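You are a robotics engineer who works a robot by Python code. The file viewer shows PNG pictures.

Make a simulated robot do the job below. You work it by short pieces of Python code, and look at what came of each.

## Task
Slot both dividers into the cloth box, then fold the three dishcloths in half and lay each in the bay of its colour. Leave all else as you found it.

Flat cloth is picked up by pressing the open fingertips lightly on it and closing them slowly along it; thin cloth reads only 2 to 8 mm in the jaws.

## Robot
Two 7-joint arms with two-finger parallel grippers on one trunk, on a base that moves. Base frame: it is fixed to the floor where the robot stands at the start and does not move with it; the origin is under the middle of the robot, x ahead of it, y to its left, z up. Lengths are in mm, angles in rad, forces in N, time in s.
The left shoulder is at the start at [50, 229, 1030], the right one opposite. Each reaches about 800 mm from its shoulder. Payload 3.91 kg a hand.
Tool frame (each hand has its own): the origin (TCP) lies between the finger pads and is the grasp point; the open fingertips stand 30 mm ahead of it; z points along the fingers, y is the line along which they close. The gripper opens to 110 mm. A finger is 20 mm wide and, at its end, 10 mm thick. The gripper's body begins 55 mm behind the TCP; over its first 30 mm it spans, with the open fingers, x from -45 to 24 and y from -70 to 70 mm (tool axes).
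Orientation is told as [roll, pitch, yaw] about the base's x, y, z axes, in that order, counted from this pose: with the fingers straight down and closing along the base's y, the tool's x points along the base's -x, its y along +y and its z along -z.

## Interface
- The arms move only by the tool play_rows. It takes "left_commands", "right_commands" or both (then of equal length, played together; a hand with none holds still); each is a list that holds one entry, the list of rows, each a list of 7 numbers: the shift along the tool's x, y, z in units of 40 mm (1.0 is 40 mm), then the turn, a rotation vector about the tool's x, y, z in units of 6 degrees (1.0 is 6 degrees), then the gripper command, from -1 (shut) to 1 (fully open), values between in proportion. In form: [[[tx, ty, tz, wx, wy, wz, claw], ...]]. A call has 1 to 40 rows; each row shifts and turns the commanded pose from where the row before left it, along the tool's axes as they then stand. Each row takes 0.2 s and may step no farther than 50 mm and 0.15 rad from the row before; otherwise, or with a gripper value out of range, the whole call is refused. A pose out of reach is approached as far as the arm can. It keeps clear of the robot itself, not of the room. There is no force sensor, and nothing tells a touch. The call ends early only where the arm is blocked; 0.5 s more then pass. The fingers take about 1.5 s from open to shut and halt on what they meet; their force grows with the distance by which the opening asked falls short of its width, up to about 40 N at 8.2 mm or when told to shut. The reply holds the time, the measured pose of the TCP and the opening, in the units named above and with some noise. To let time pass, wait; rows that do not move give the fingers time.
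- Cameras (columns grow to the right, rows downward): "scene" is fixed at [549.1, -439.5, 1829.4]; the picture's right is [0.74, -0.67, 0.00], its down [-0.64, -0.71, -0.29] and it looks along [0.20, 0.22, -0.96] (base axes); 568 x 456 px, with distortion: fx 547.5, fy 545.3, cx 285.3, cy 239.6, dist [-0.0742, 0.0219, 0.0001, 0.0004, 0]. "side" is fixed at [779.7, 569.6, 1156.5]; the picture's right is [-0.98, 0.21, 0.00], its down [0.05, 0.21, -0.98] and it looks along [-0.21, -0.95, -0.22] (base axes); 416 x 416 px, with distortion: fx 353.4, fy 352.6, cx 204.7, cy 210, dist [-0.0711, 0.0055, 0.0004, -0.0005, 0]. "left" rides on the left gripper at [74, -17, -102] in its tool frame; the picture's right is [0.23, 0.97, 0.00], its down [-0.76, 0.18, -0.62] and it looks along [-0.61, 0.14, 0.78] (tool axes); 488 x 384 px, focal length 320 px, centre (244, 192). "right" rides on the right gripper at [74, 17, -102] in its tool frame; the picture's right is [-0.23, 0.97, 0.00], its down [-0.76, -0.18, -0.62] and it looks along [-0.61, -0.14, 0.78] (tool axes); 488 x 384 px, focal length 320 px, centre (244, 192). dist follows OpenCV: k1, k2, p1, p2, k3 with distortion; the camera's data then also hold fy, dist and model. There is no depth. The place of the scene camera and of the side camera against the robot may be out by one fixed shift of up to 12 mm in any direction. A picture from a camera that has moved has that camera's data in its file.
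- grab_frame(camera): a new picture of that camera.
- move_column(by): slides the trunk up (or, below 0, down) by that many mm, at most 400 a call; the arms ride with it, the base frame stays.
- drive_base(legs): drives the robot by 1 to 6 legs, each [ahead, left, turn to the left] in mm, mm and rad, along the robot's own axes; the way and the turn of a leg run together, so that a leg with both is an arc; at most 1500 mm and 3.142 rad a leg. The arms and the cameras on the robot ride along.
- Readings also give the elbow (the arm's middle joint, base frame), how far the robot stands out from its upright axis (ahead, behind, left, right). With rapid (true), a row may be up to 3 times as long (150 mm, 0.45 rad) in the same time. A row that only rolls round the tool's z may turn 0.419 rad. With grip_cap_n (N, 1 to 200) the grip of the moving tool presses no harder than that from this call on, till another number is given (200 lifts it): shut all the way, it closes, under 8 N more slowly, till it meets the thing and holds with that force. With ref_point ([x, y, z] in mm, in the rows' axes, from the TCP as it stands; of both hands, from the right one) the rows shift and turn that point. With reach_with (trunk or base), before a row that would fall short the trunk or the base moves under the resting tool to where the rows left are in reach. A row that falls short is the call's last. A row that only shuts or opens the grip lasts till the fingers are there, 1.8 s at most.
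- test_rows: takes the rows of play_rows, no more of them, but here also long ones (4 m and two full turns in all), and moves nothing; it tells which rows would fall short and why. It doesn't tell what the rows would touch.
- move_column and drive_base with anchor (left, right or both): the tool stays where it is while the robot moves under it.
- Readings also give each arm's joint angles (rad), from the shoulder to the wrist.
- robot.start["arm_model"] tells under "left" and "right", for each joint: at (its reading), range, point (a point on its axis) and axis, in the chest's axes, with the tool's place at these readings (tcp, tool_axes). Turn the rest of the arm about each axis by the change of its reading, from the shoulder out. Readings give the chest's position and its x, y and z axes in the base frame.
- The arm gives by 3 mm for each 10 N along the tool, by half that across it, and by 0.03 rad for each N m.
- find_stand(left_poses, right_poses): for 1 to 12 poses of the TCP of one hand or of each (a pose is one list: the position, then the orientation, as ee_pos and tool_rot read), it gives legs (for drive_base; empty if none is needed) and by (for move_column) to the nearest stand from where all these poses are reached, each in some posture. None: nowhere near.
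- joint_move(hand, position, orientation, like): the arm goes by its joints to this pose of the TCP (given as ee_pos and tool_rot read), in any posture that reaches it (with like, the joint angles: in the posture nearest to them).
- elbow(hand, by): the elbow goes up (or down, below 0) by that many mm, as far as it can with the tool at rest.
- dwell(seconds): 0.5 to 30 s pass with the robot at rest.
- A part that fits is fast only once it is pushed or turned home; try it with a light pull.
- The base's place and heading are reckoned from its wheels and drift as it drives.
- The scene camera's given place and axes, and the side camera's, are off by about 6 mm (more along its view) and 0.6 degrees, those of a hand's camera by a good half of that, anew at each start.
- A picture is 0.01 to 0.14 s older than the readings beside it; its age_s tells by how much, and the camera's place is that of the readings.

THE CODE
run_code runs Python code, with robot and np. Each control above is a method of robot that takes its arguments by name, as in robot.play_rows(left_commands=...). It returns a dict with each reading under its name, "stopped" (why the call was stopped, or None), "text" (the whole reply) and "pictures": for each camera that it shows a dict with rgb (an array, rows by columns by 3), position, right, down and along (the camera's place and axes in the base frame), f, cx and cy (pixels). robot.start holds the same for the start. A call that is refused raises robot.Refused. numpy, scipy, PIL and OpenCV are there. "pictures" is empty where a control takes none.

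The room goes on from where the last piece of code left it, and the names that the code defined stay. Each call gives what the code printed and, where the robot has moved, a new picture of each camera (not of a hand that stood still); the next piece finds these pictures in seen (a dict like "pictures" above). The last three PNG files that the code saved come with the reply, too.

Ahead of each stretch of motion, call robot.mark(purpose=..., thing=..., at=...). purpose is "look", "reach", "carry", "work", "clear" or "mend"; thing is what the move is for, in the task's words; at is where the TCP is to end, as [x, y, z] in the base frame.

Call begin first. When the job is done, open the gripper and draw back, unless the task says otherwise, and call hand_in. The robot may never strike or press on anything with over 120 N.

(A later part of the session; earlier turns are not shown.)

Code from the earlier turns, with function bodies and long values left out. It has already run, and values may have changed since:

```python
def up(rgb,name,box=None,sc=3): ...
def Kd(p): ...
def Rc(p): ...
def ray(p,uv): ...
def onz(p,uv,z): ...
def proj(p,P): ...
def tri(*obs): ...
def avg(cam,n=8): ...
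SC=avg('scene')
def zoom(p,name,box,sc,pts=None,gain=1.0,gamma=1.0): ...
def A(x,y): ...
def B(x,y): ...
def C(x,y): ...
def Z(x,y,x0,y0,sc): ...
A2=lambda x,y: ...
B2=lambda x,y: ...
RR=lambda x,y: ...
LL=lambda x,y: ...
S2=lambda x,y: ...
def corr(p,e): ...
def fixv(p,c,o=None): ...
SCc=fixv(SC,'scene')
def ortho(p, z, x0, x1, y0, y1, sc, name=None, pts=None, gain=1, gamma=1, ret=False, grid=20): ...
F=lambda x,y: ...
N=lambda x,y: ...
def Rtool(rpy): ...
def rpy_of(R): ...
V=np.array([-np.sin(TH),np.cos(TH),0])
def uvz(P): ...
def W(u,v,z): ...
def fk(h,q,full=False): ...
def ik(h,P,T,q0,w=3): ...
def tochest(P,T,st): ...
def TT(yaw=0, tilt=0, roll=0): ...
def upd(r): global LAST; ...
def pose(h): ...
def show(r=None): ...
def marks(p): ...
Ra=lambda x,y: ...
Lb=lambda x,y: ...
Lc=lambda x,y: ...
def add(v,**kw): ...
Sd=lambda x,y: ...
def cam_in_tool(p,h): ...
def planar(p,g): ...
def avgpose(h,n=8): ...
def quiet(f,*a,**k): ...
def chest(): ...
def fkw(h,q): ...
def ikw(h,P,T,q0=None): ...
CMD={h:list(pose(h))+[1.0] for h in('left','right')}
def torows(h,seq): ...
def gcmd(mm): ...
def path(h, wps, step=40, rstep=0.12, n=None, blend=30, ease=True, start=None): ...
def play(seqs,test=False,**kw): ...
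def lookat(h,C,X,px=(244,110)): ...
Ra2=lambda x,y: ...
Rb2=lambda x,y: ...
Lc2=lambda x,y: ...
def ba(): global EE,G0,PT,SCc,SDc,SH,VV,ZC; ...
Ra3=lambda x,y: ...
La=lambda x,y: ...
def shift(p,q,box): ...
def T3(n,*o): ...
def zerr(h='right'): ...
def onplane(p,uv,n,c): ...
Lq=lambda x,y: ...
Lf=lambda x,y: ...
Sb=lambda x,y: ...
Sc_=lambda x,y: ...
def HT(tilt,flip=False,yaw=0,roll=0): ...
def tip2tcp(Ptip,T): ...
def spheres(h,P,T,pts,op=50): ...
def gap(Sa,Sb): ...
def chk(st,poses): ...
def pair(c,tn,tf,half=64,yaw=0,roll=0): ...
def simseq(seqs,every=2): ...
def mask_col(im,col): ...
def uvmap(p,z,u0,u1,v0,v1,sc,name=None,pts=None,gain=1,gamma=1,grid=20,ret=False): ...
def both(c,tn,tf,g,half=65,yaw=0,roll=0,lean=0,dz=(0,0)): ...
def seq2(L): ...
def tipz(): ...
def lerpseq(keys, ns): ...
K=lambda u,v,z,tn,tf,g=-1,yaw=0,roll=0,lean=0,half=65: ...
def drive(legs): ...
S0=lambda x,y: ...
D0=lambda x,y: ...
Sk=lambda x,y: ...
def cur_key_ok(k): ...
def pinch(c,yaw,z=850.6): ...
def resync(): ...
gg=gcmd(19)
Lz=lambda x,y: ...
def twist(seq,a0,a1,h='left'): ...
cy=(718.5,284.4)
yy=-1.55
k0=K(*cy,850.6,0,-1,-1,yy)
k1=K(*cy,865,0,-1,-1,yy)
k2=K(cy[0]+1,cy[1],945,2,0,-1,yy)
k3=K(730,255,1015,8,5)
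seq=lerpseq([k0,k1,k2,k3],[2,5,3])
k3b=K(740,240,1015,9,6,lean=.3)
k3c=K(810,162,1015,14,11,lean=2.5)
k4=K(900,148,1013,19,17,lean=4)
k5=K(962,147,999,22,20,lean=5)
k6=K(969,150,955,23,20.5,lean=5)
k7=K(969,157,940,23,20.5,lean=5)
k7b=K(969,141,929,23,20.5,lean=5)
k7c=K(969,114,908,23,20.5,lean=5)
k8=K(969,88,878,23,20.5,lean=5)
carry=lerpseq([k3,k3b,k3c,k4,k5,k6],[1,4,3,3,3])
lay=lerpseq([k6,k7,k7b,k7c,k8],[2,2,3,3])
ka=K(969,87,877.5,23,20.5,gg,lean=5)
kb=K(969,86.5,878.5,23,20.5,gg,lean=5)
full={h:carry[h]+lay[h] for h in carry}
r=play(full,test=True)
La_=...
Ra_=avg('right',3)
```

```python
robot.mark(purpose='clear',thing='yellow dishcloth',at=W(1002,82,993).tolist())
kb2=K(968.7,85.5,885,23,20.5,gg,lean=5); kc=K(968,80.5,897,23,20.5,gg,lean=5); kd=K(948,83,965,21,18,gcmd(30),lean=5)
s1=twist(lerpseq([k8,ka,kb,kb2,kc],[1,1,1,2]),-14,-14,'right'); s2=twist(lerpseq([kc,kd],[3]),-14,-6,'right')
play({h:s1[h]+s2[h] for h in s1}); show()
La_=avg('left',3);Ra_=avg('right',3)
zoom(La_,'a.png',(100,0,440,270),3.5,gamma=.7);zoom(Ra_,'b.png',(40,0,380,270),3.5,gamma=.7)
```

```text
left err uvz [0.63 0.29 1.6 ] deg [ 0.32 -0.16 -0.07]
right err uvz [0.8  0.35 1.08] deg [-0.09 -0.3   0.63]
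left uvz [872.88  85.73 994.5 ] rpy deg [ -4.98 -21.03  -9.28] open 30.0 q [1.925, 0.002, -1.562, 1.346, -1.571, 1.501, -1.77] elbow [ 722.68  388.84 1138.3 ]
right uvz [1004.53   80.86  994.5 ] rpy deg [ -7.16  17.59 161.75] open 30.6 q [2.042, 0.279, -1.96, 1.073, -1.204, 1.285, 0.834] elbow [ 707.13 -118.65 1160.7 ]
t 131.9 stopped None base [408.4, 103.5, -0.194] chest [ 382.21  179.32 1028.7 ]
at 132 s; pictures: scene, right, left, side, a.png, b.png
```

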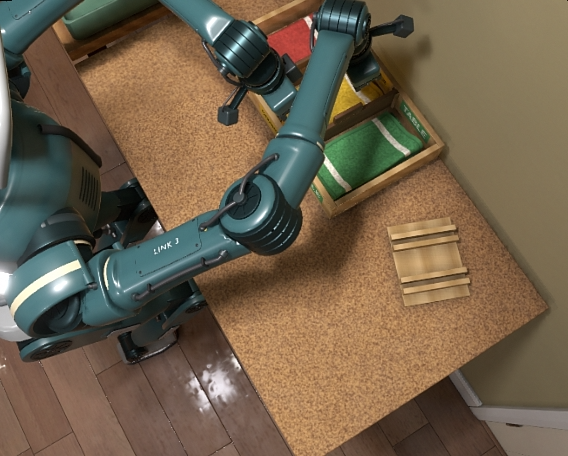

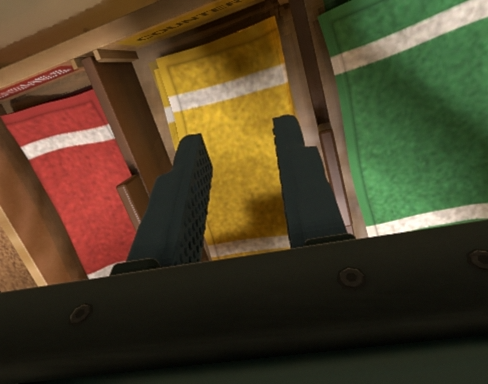

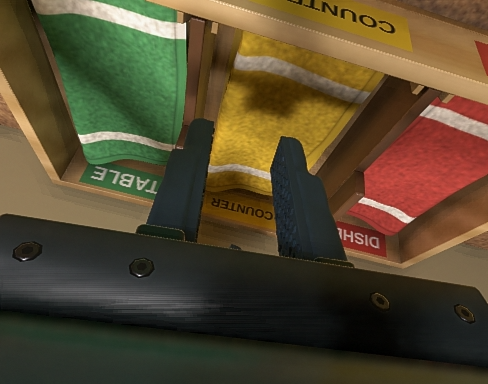

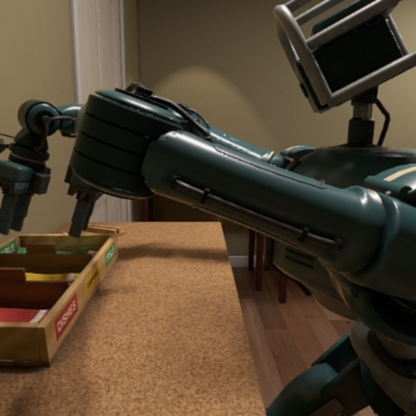

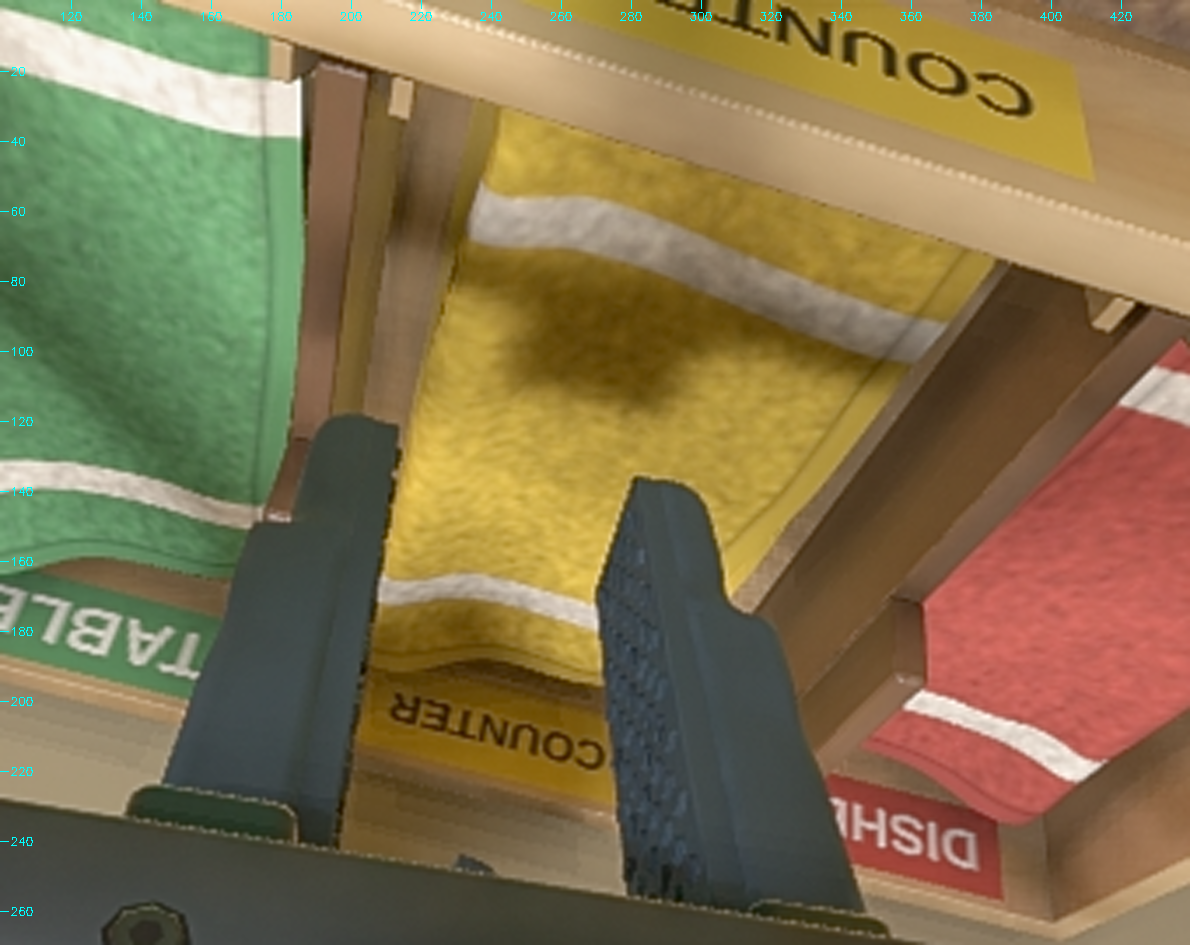

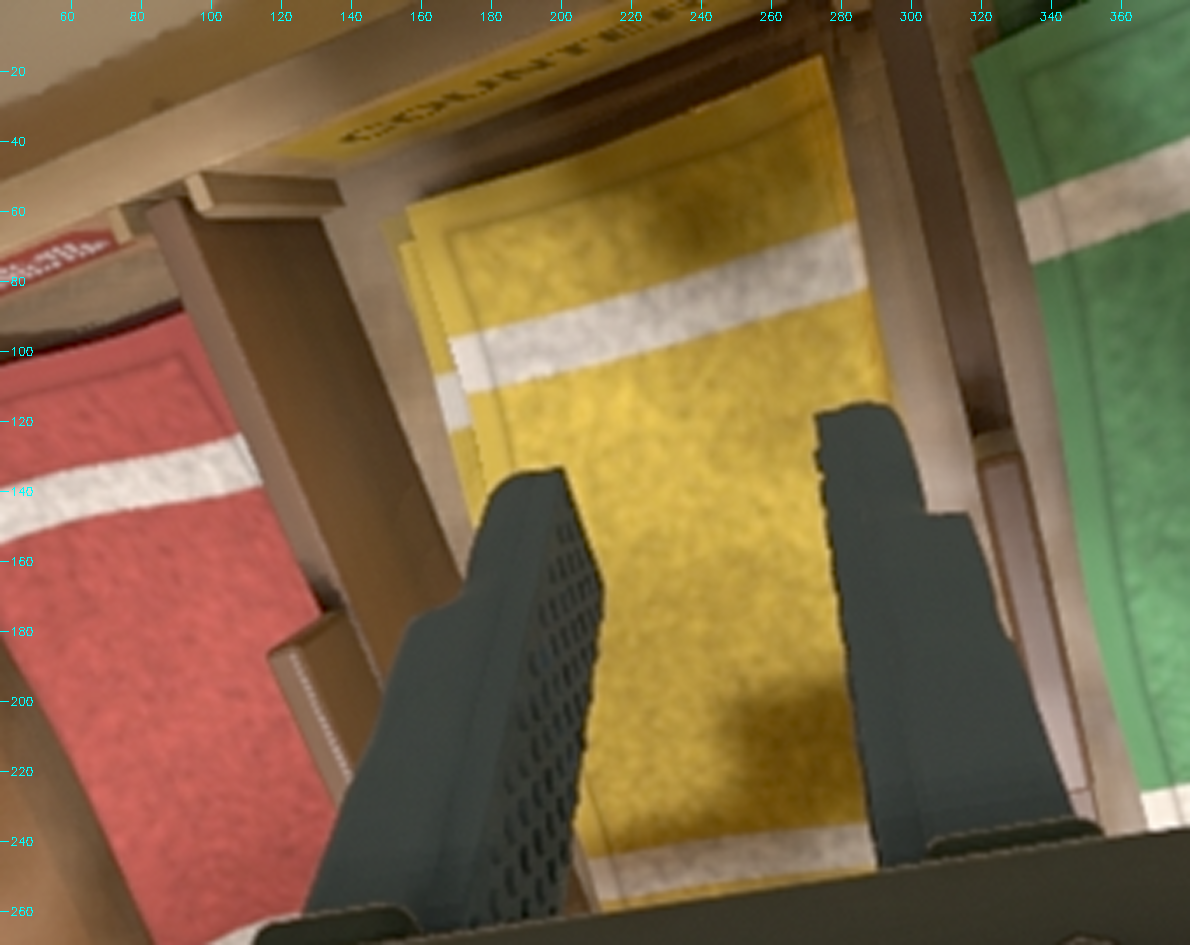

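```python
robot.mark(purpose='clear',thing='cloth box',at=W(760,-60,1050).tolist())
ke=K(845,90,1000,12,10,gcmd(55),0,0,4)
s1=twist(lerpseq([kd,ke],[3]),-6,0,'right'); 
P,T,g=s1['left'][-1]; s1['left']=[(p+V*22*(i+1),t,g_) for i,(p,t,g_) in enumerate(s1['left'])]
play(s1); Rr=avg('right',3)
uvmap(fixv(Rr,'right'),866,840,1020,-100,320,3.3,'a.png',gamma=.7)
s2={'left':path('left',[(W(690,320,1060),HT(8),1.0)],n=7),'right':path('right',[(W(770,-80,1060),HT(0,True),1.0)],n=7)}
simseq(s2,2); play(s2); show()
SCf=avg('scene',6); uvmap(SCc|{'rgb':SCf['rgb']},866,830,1130,-110,340,3.2,'b.png',gamma=.8)
zoom(avg('side',5),'c.png',(0,215,130,375),8,gamma=.7)
```

```text
left err uvz [-2.67  0.09 -1.17] deg [-0.25 -0.25 -0.26]
right err uvz [-0.31 -0.75  2.83] deg [-0.3  -0.4   0.57]
0  l [ 767.  172. 1032.] q2 0.29 q7 -1.61 e 0.0 r [ 894.   74. 1032.] q2 0.44 q7 0.93 e 0.0 gap (np.float64(71.7), (21, 16)) umax 976
2  l [ 739.  226. 1042.] q2 0.45 q7 -1.59 e 0.0 r [ 849.   18. 1042.] q2 0.63 q7 0.92 e 0.0 gap (np.float64(113.0), (16, 16)) umax 938
4  l [ 711.  280. 1052.] q2 0.61 q7 -1.61 e 0.0 r [ 804.  -38. 1052.] q2 0.81 q7 0.89 e 0.0 gap (np.float64(193.9), (16, 16)) umax 899
6  l [ 690.  320. 1060.] q2 0.74 q7 -1.63 e 0.0 r [ 770.  -80. 1060.] q2 0.94 q7 0.86 e 0.0 gap (np.float64(258.7), (29, 29)) umax 870
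left err uvz [-0.26 -0.12  1.6 ] deg [ 0.06 -0.27 -0.39]
right err uvz [ 2.02 -0.88  0.6 ] deg [-0.2  -0.43  0.25]
left uvz [ 689.74  319.88 1061.6 ] rpy deg [  0.11  -8.25 -11.4 ] open 110.2 q [2.128, 0.754, -1.347, 2.136, -1.03, 1.815, -1.665] elbow [ 631.49  606.44 1161.9 ]
right uvz [ 772.02  -80.88 1060.6 ] rpy deg [  0.11   0.46 169.25] open 109.6 q [2.429, 0.937, -1.934, 1.822, -1.018, 1.785, 0.846] elbow [ 567.53 -286.68 1178.3 ]
t 134.7 stopped None base [408.4, 103.5, -0.194] chest [ 382.77  179.03 1030.9 ]
at 135 s; pictures: scene, right, left, side, a.png, b.png, c.png
```

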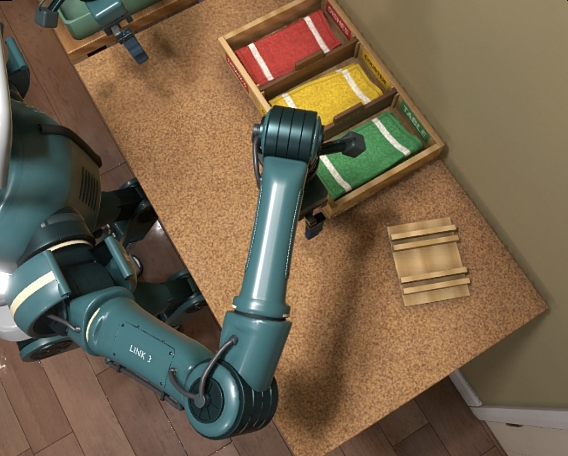

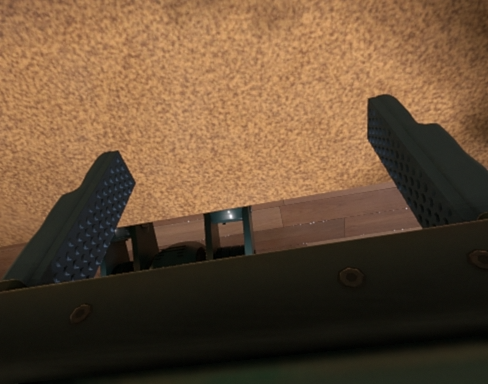

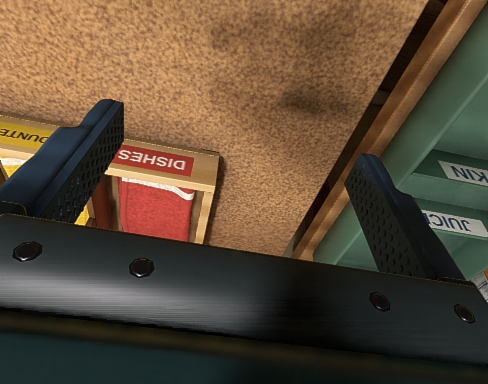

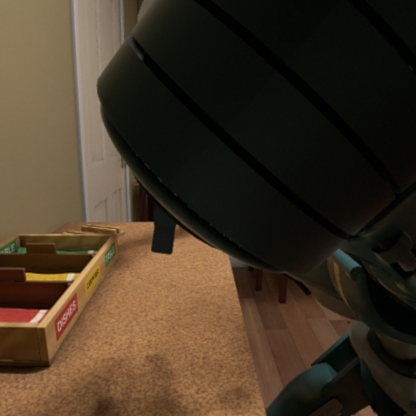

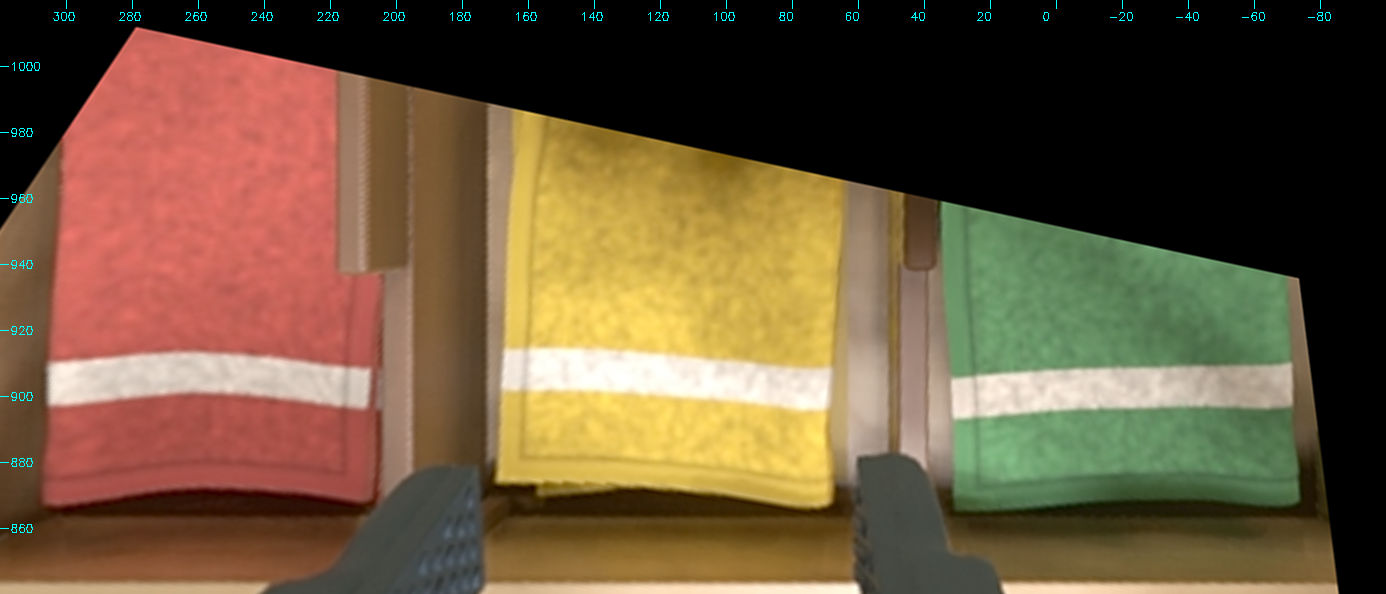

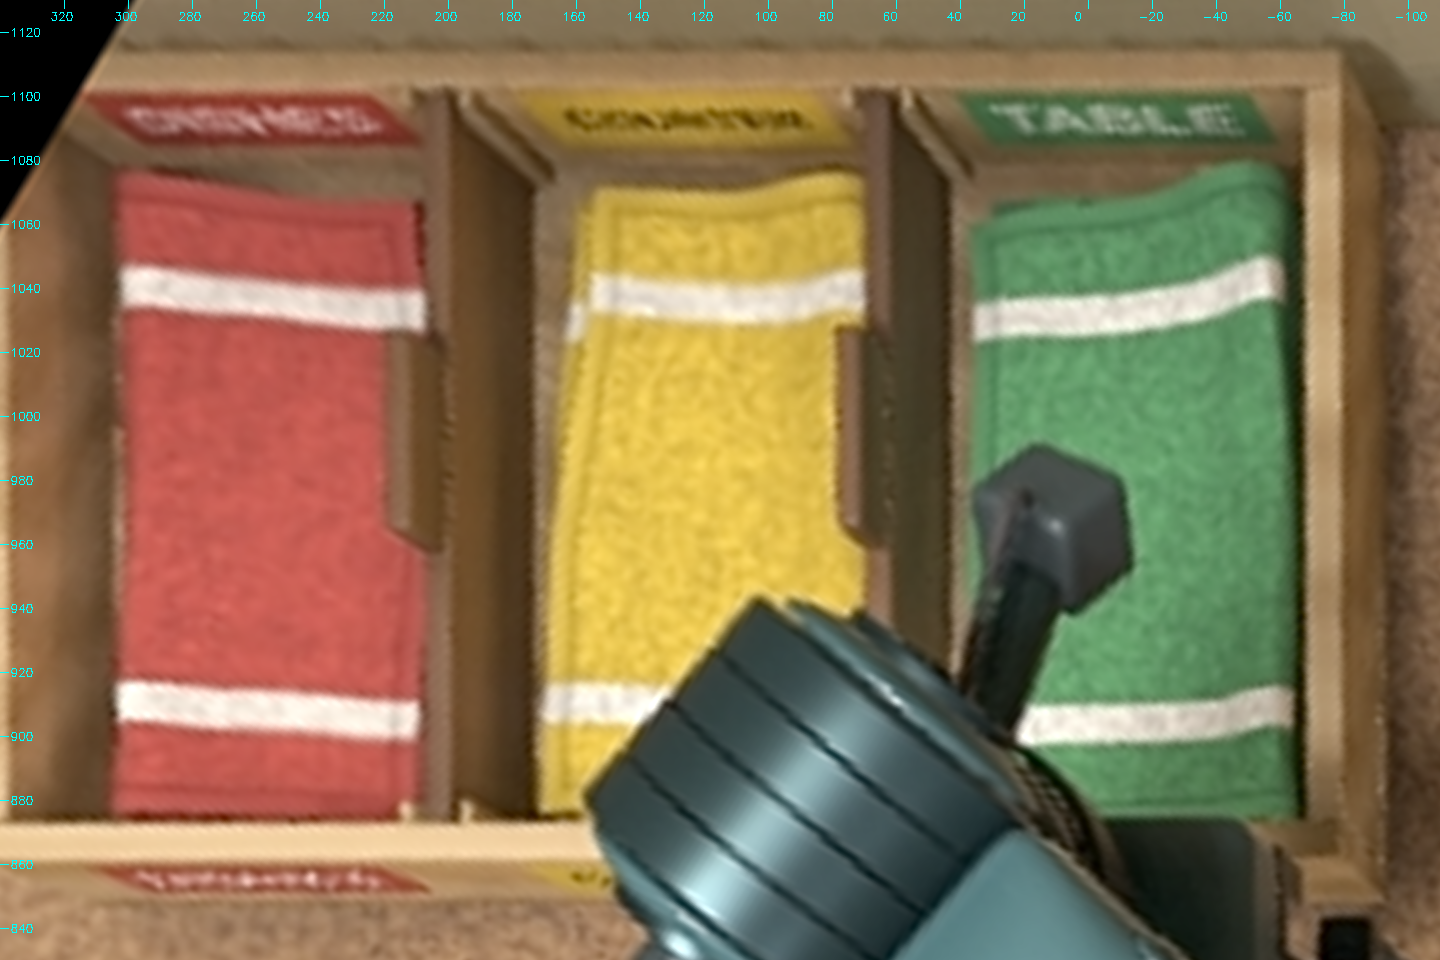

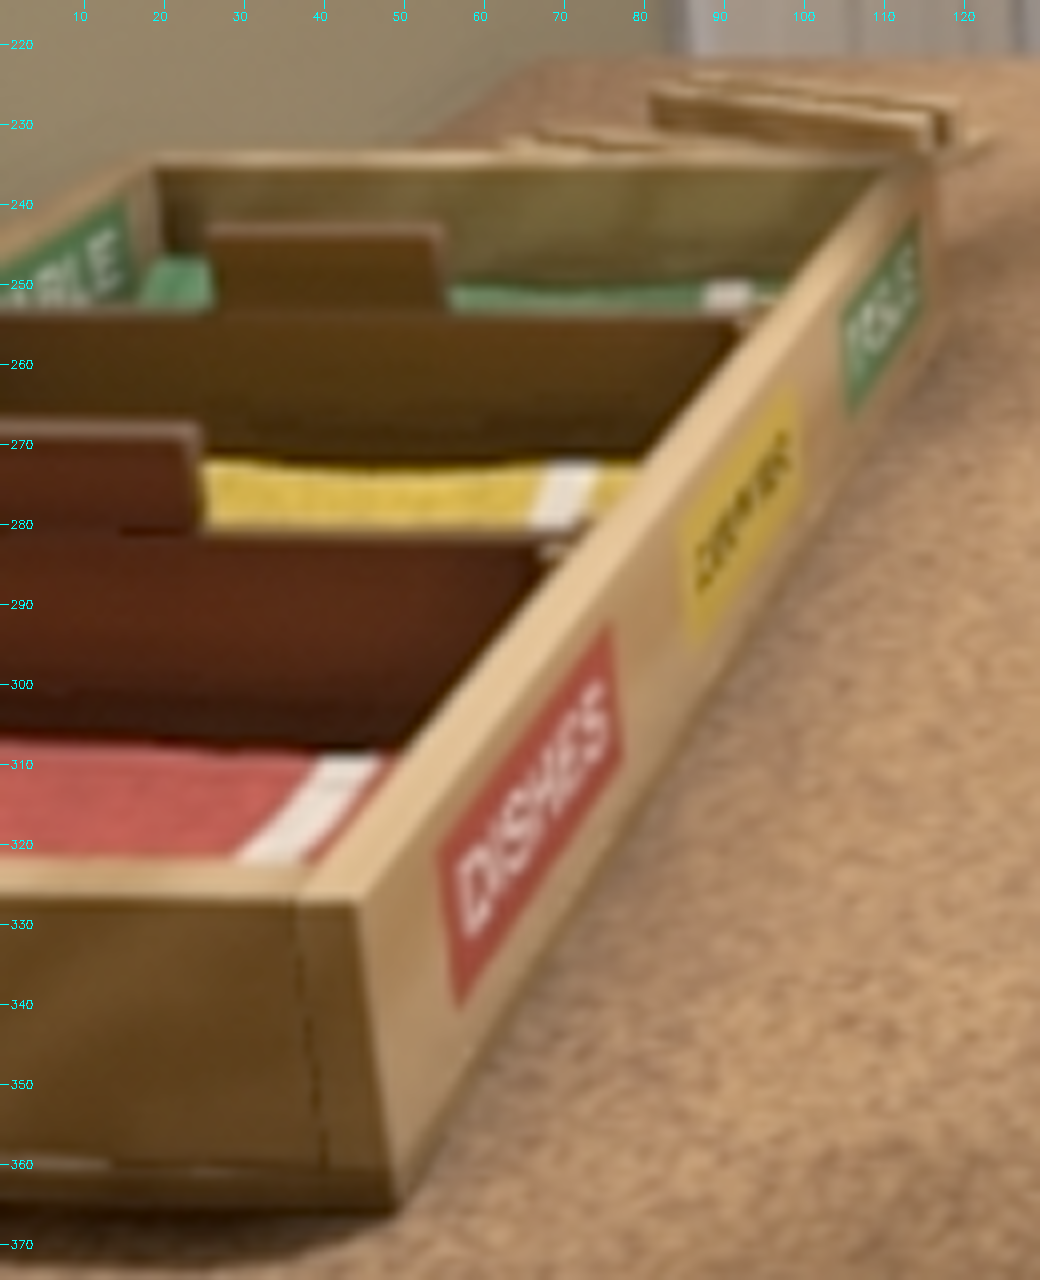

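```python
print('rack',shift(SC,SCf,(392,250,470,272)),'box right',shift(SC,SCf,(405,130,450,175)),'box left',shift(SC,SCf,(215,20,250,60)),'neighbour tray',shift(SC,SCf,(150,0,200,25)))
zoom(SCf,'a.png',(200,0,520,320),3.5)
```

```text
rack [ 0.1 -0.7] box right [ 1.01 -0.33] box left [-0.03 -0.02] neighbour tray [-0.23  0.05]
at 135 s; pictures: a.png
```

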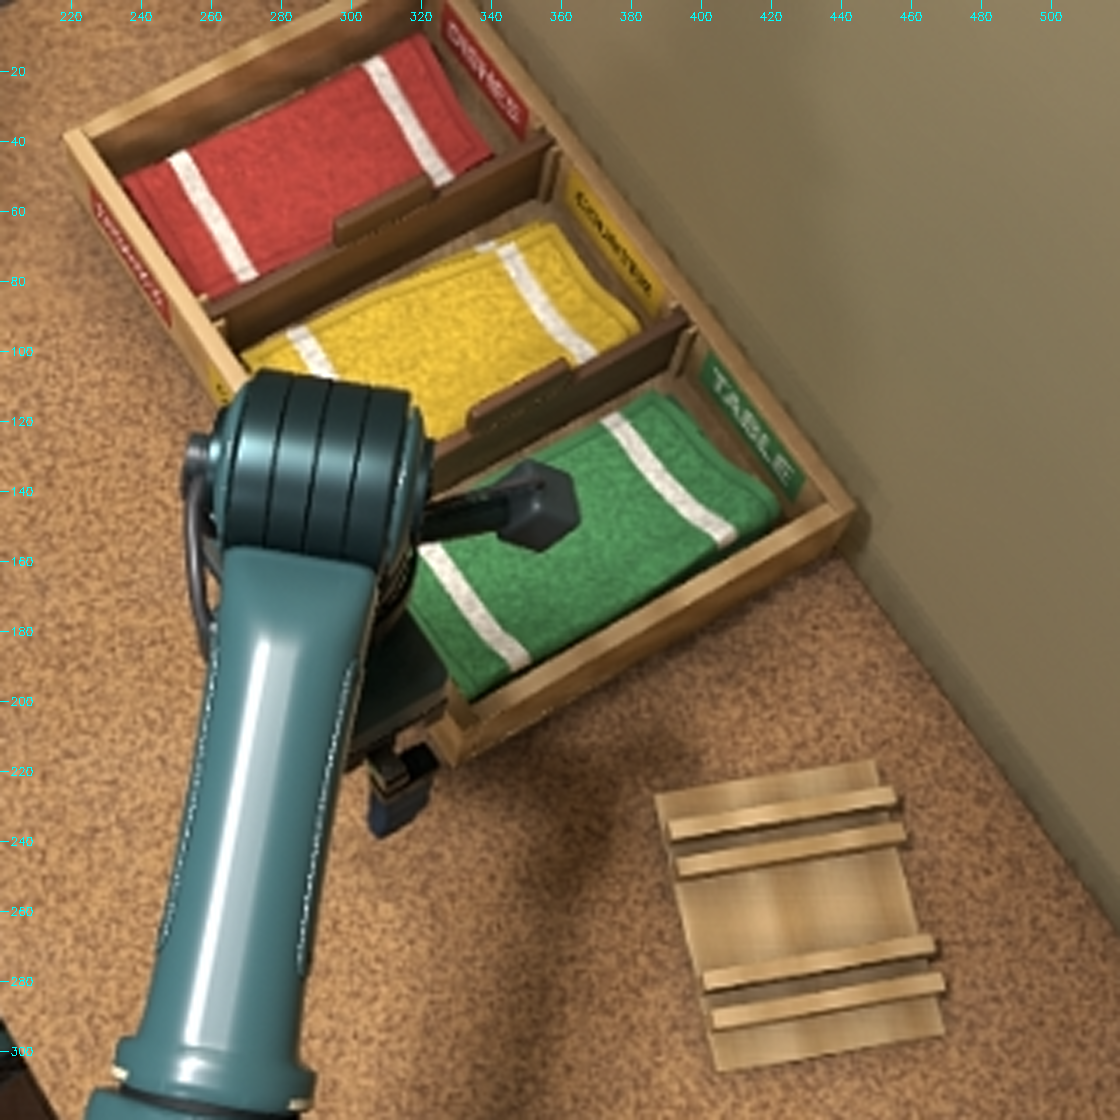

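Request:
hand_in()

```text
Handed in.
```

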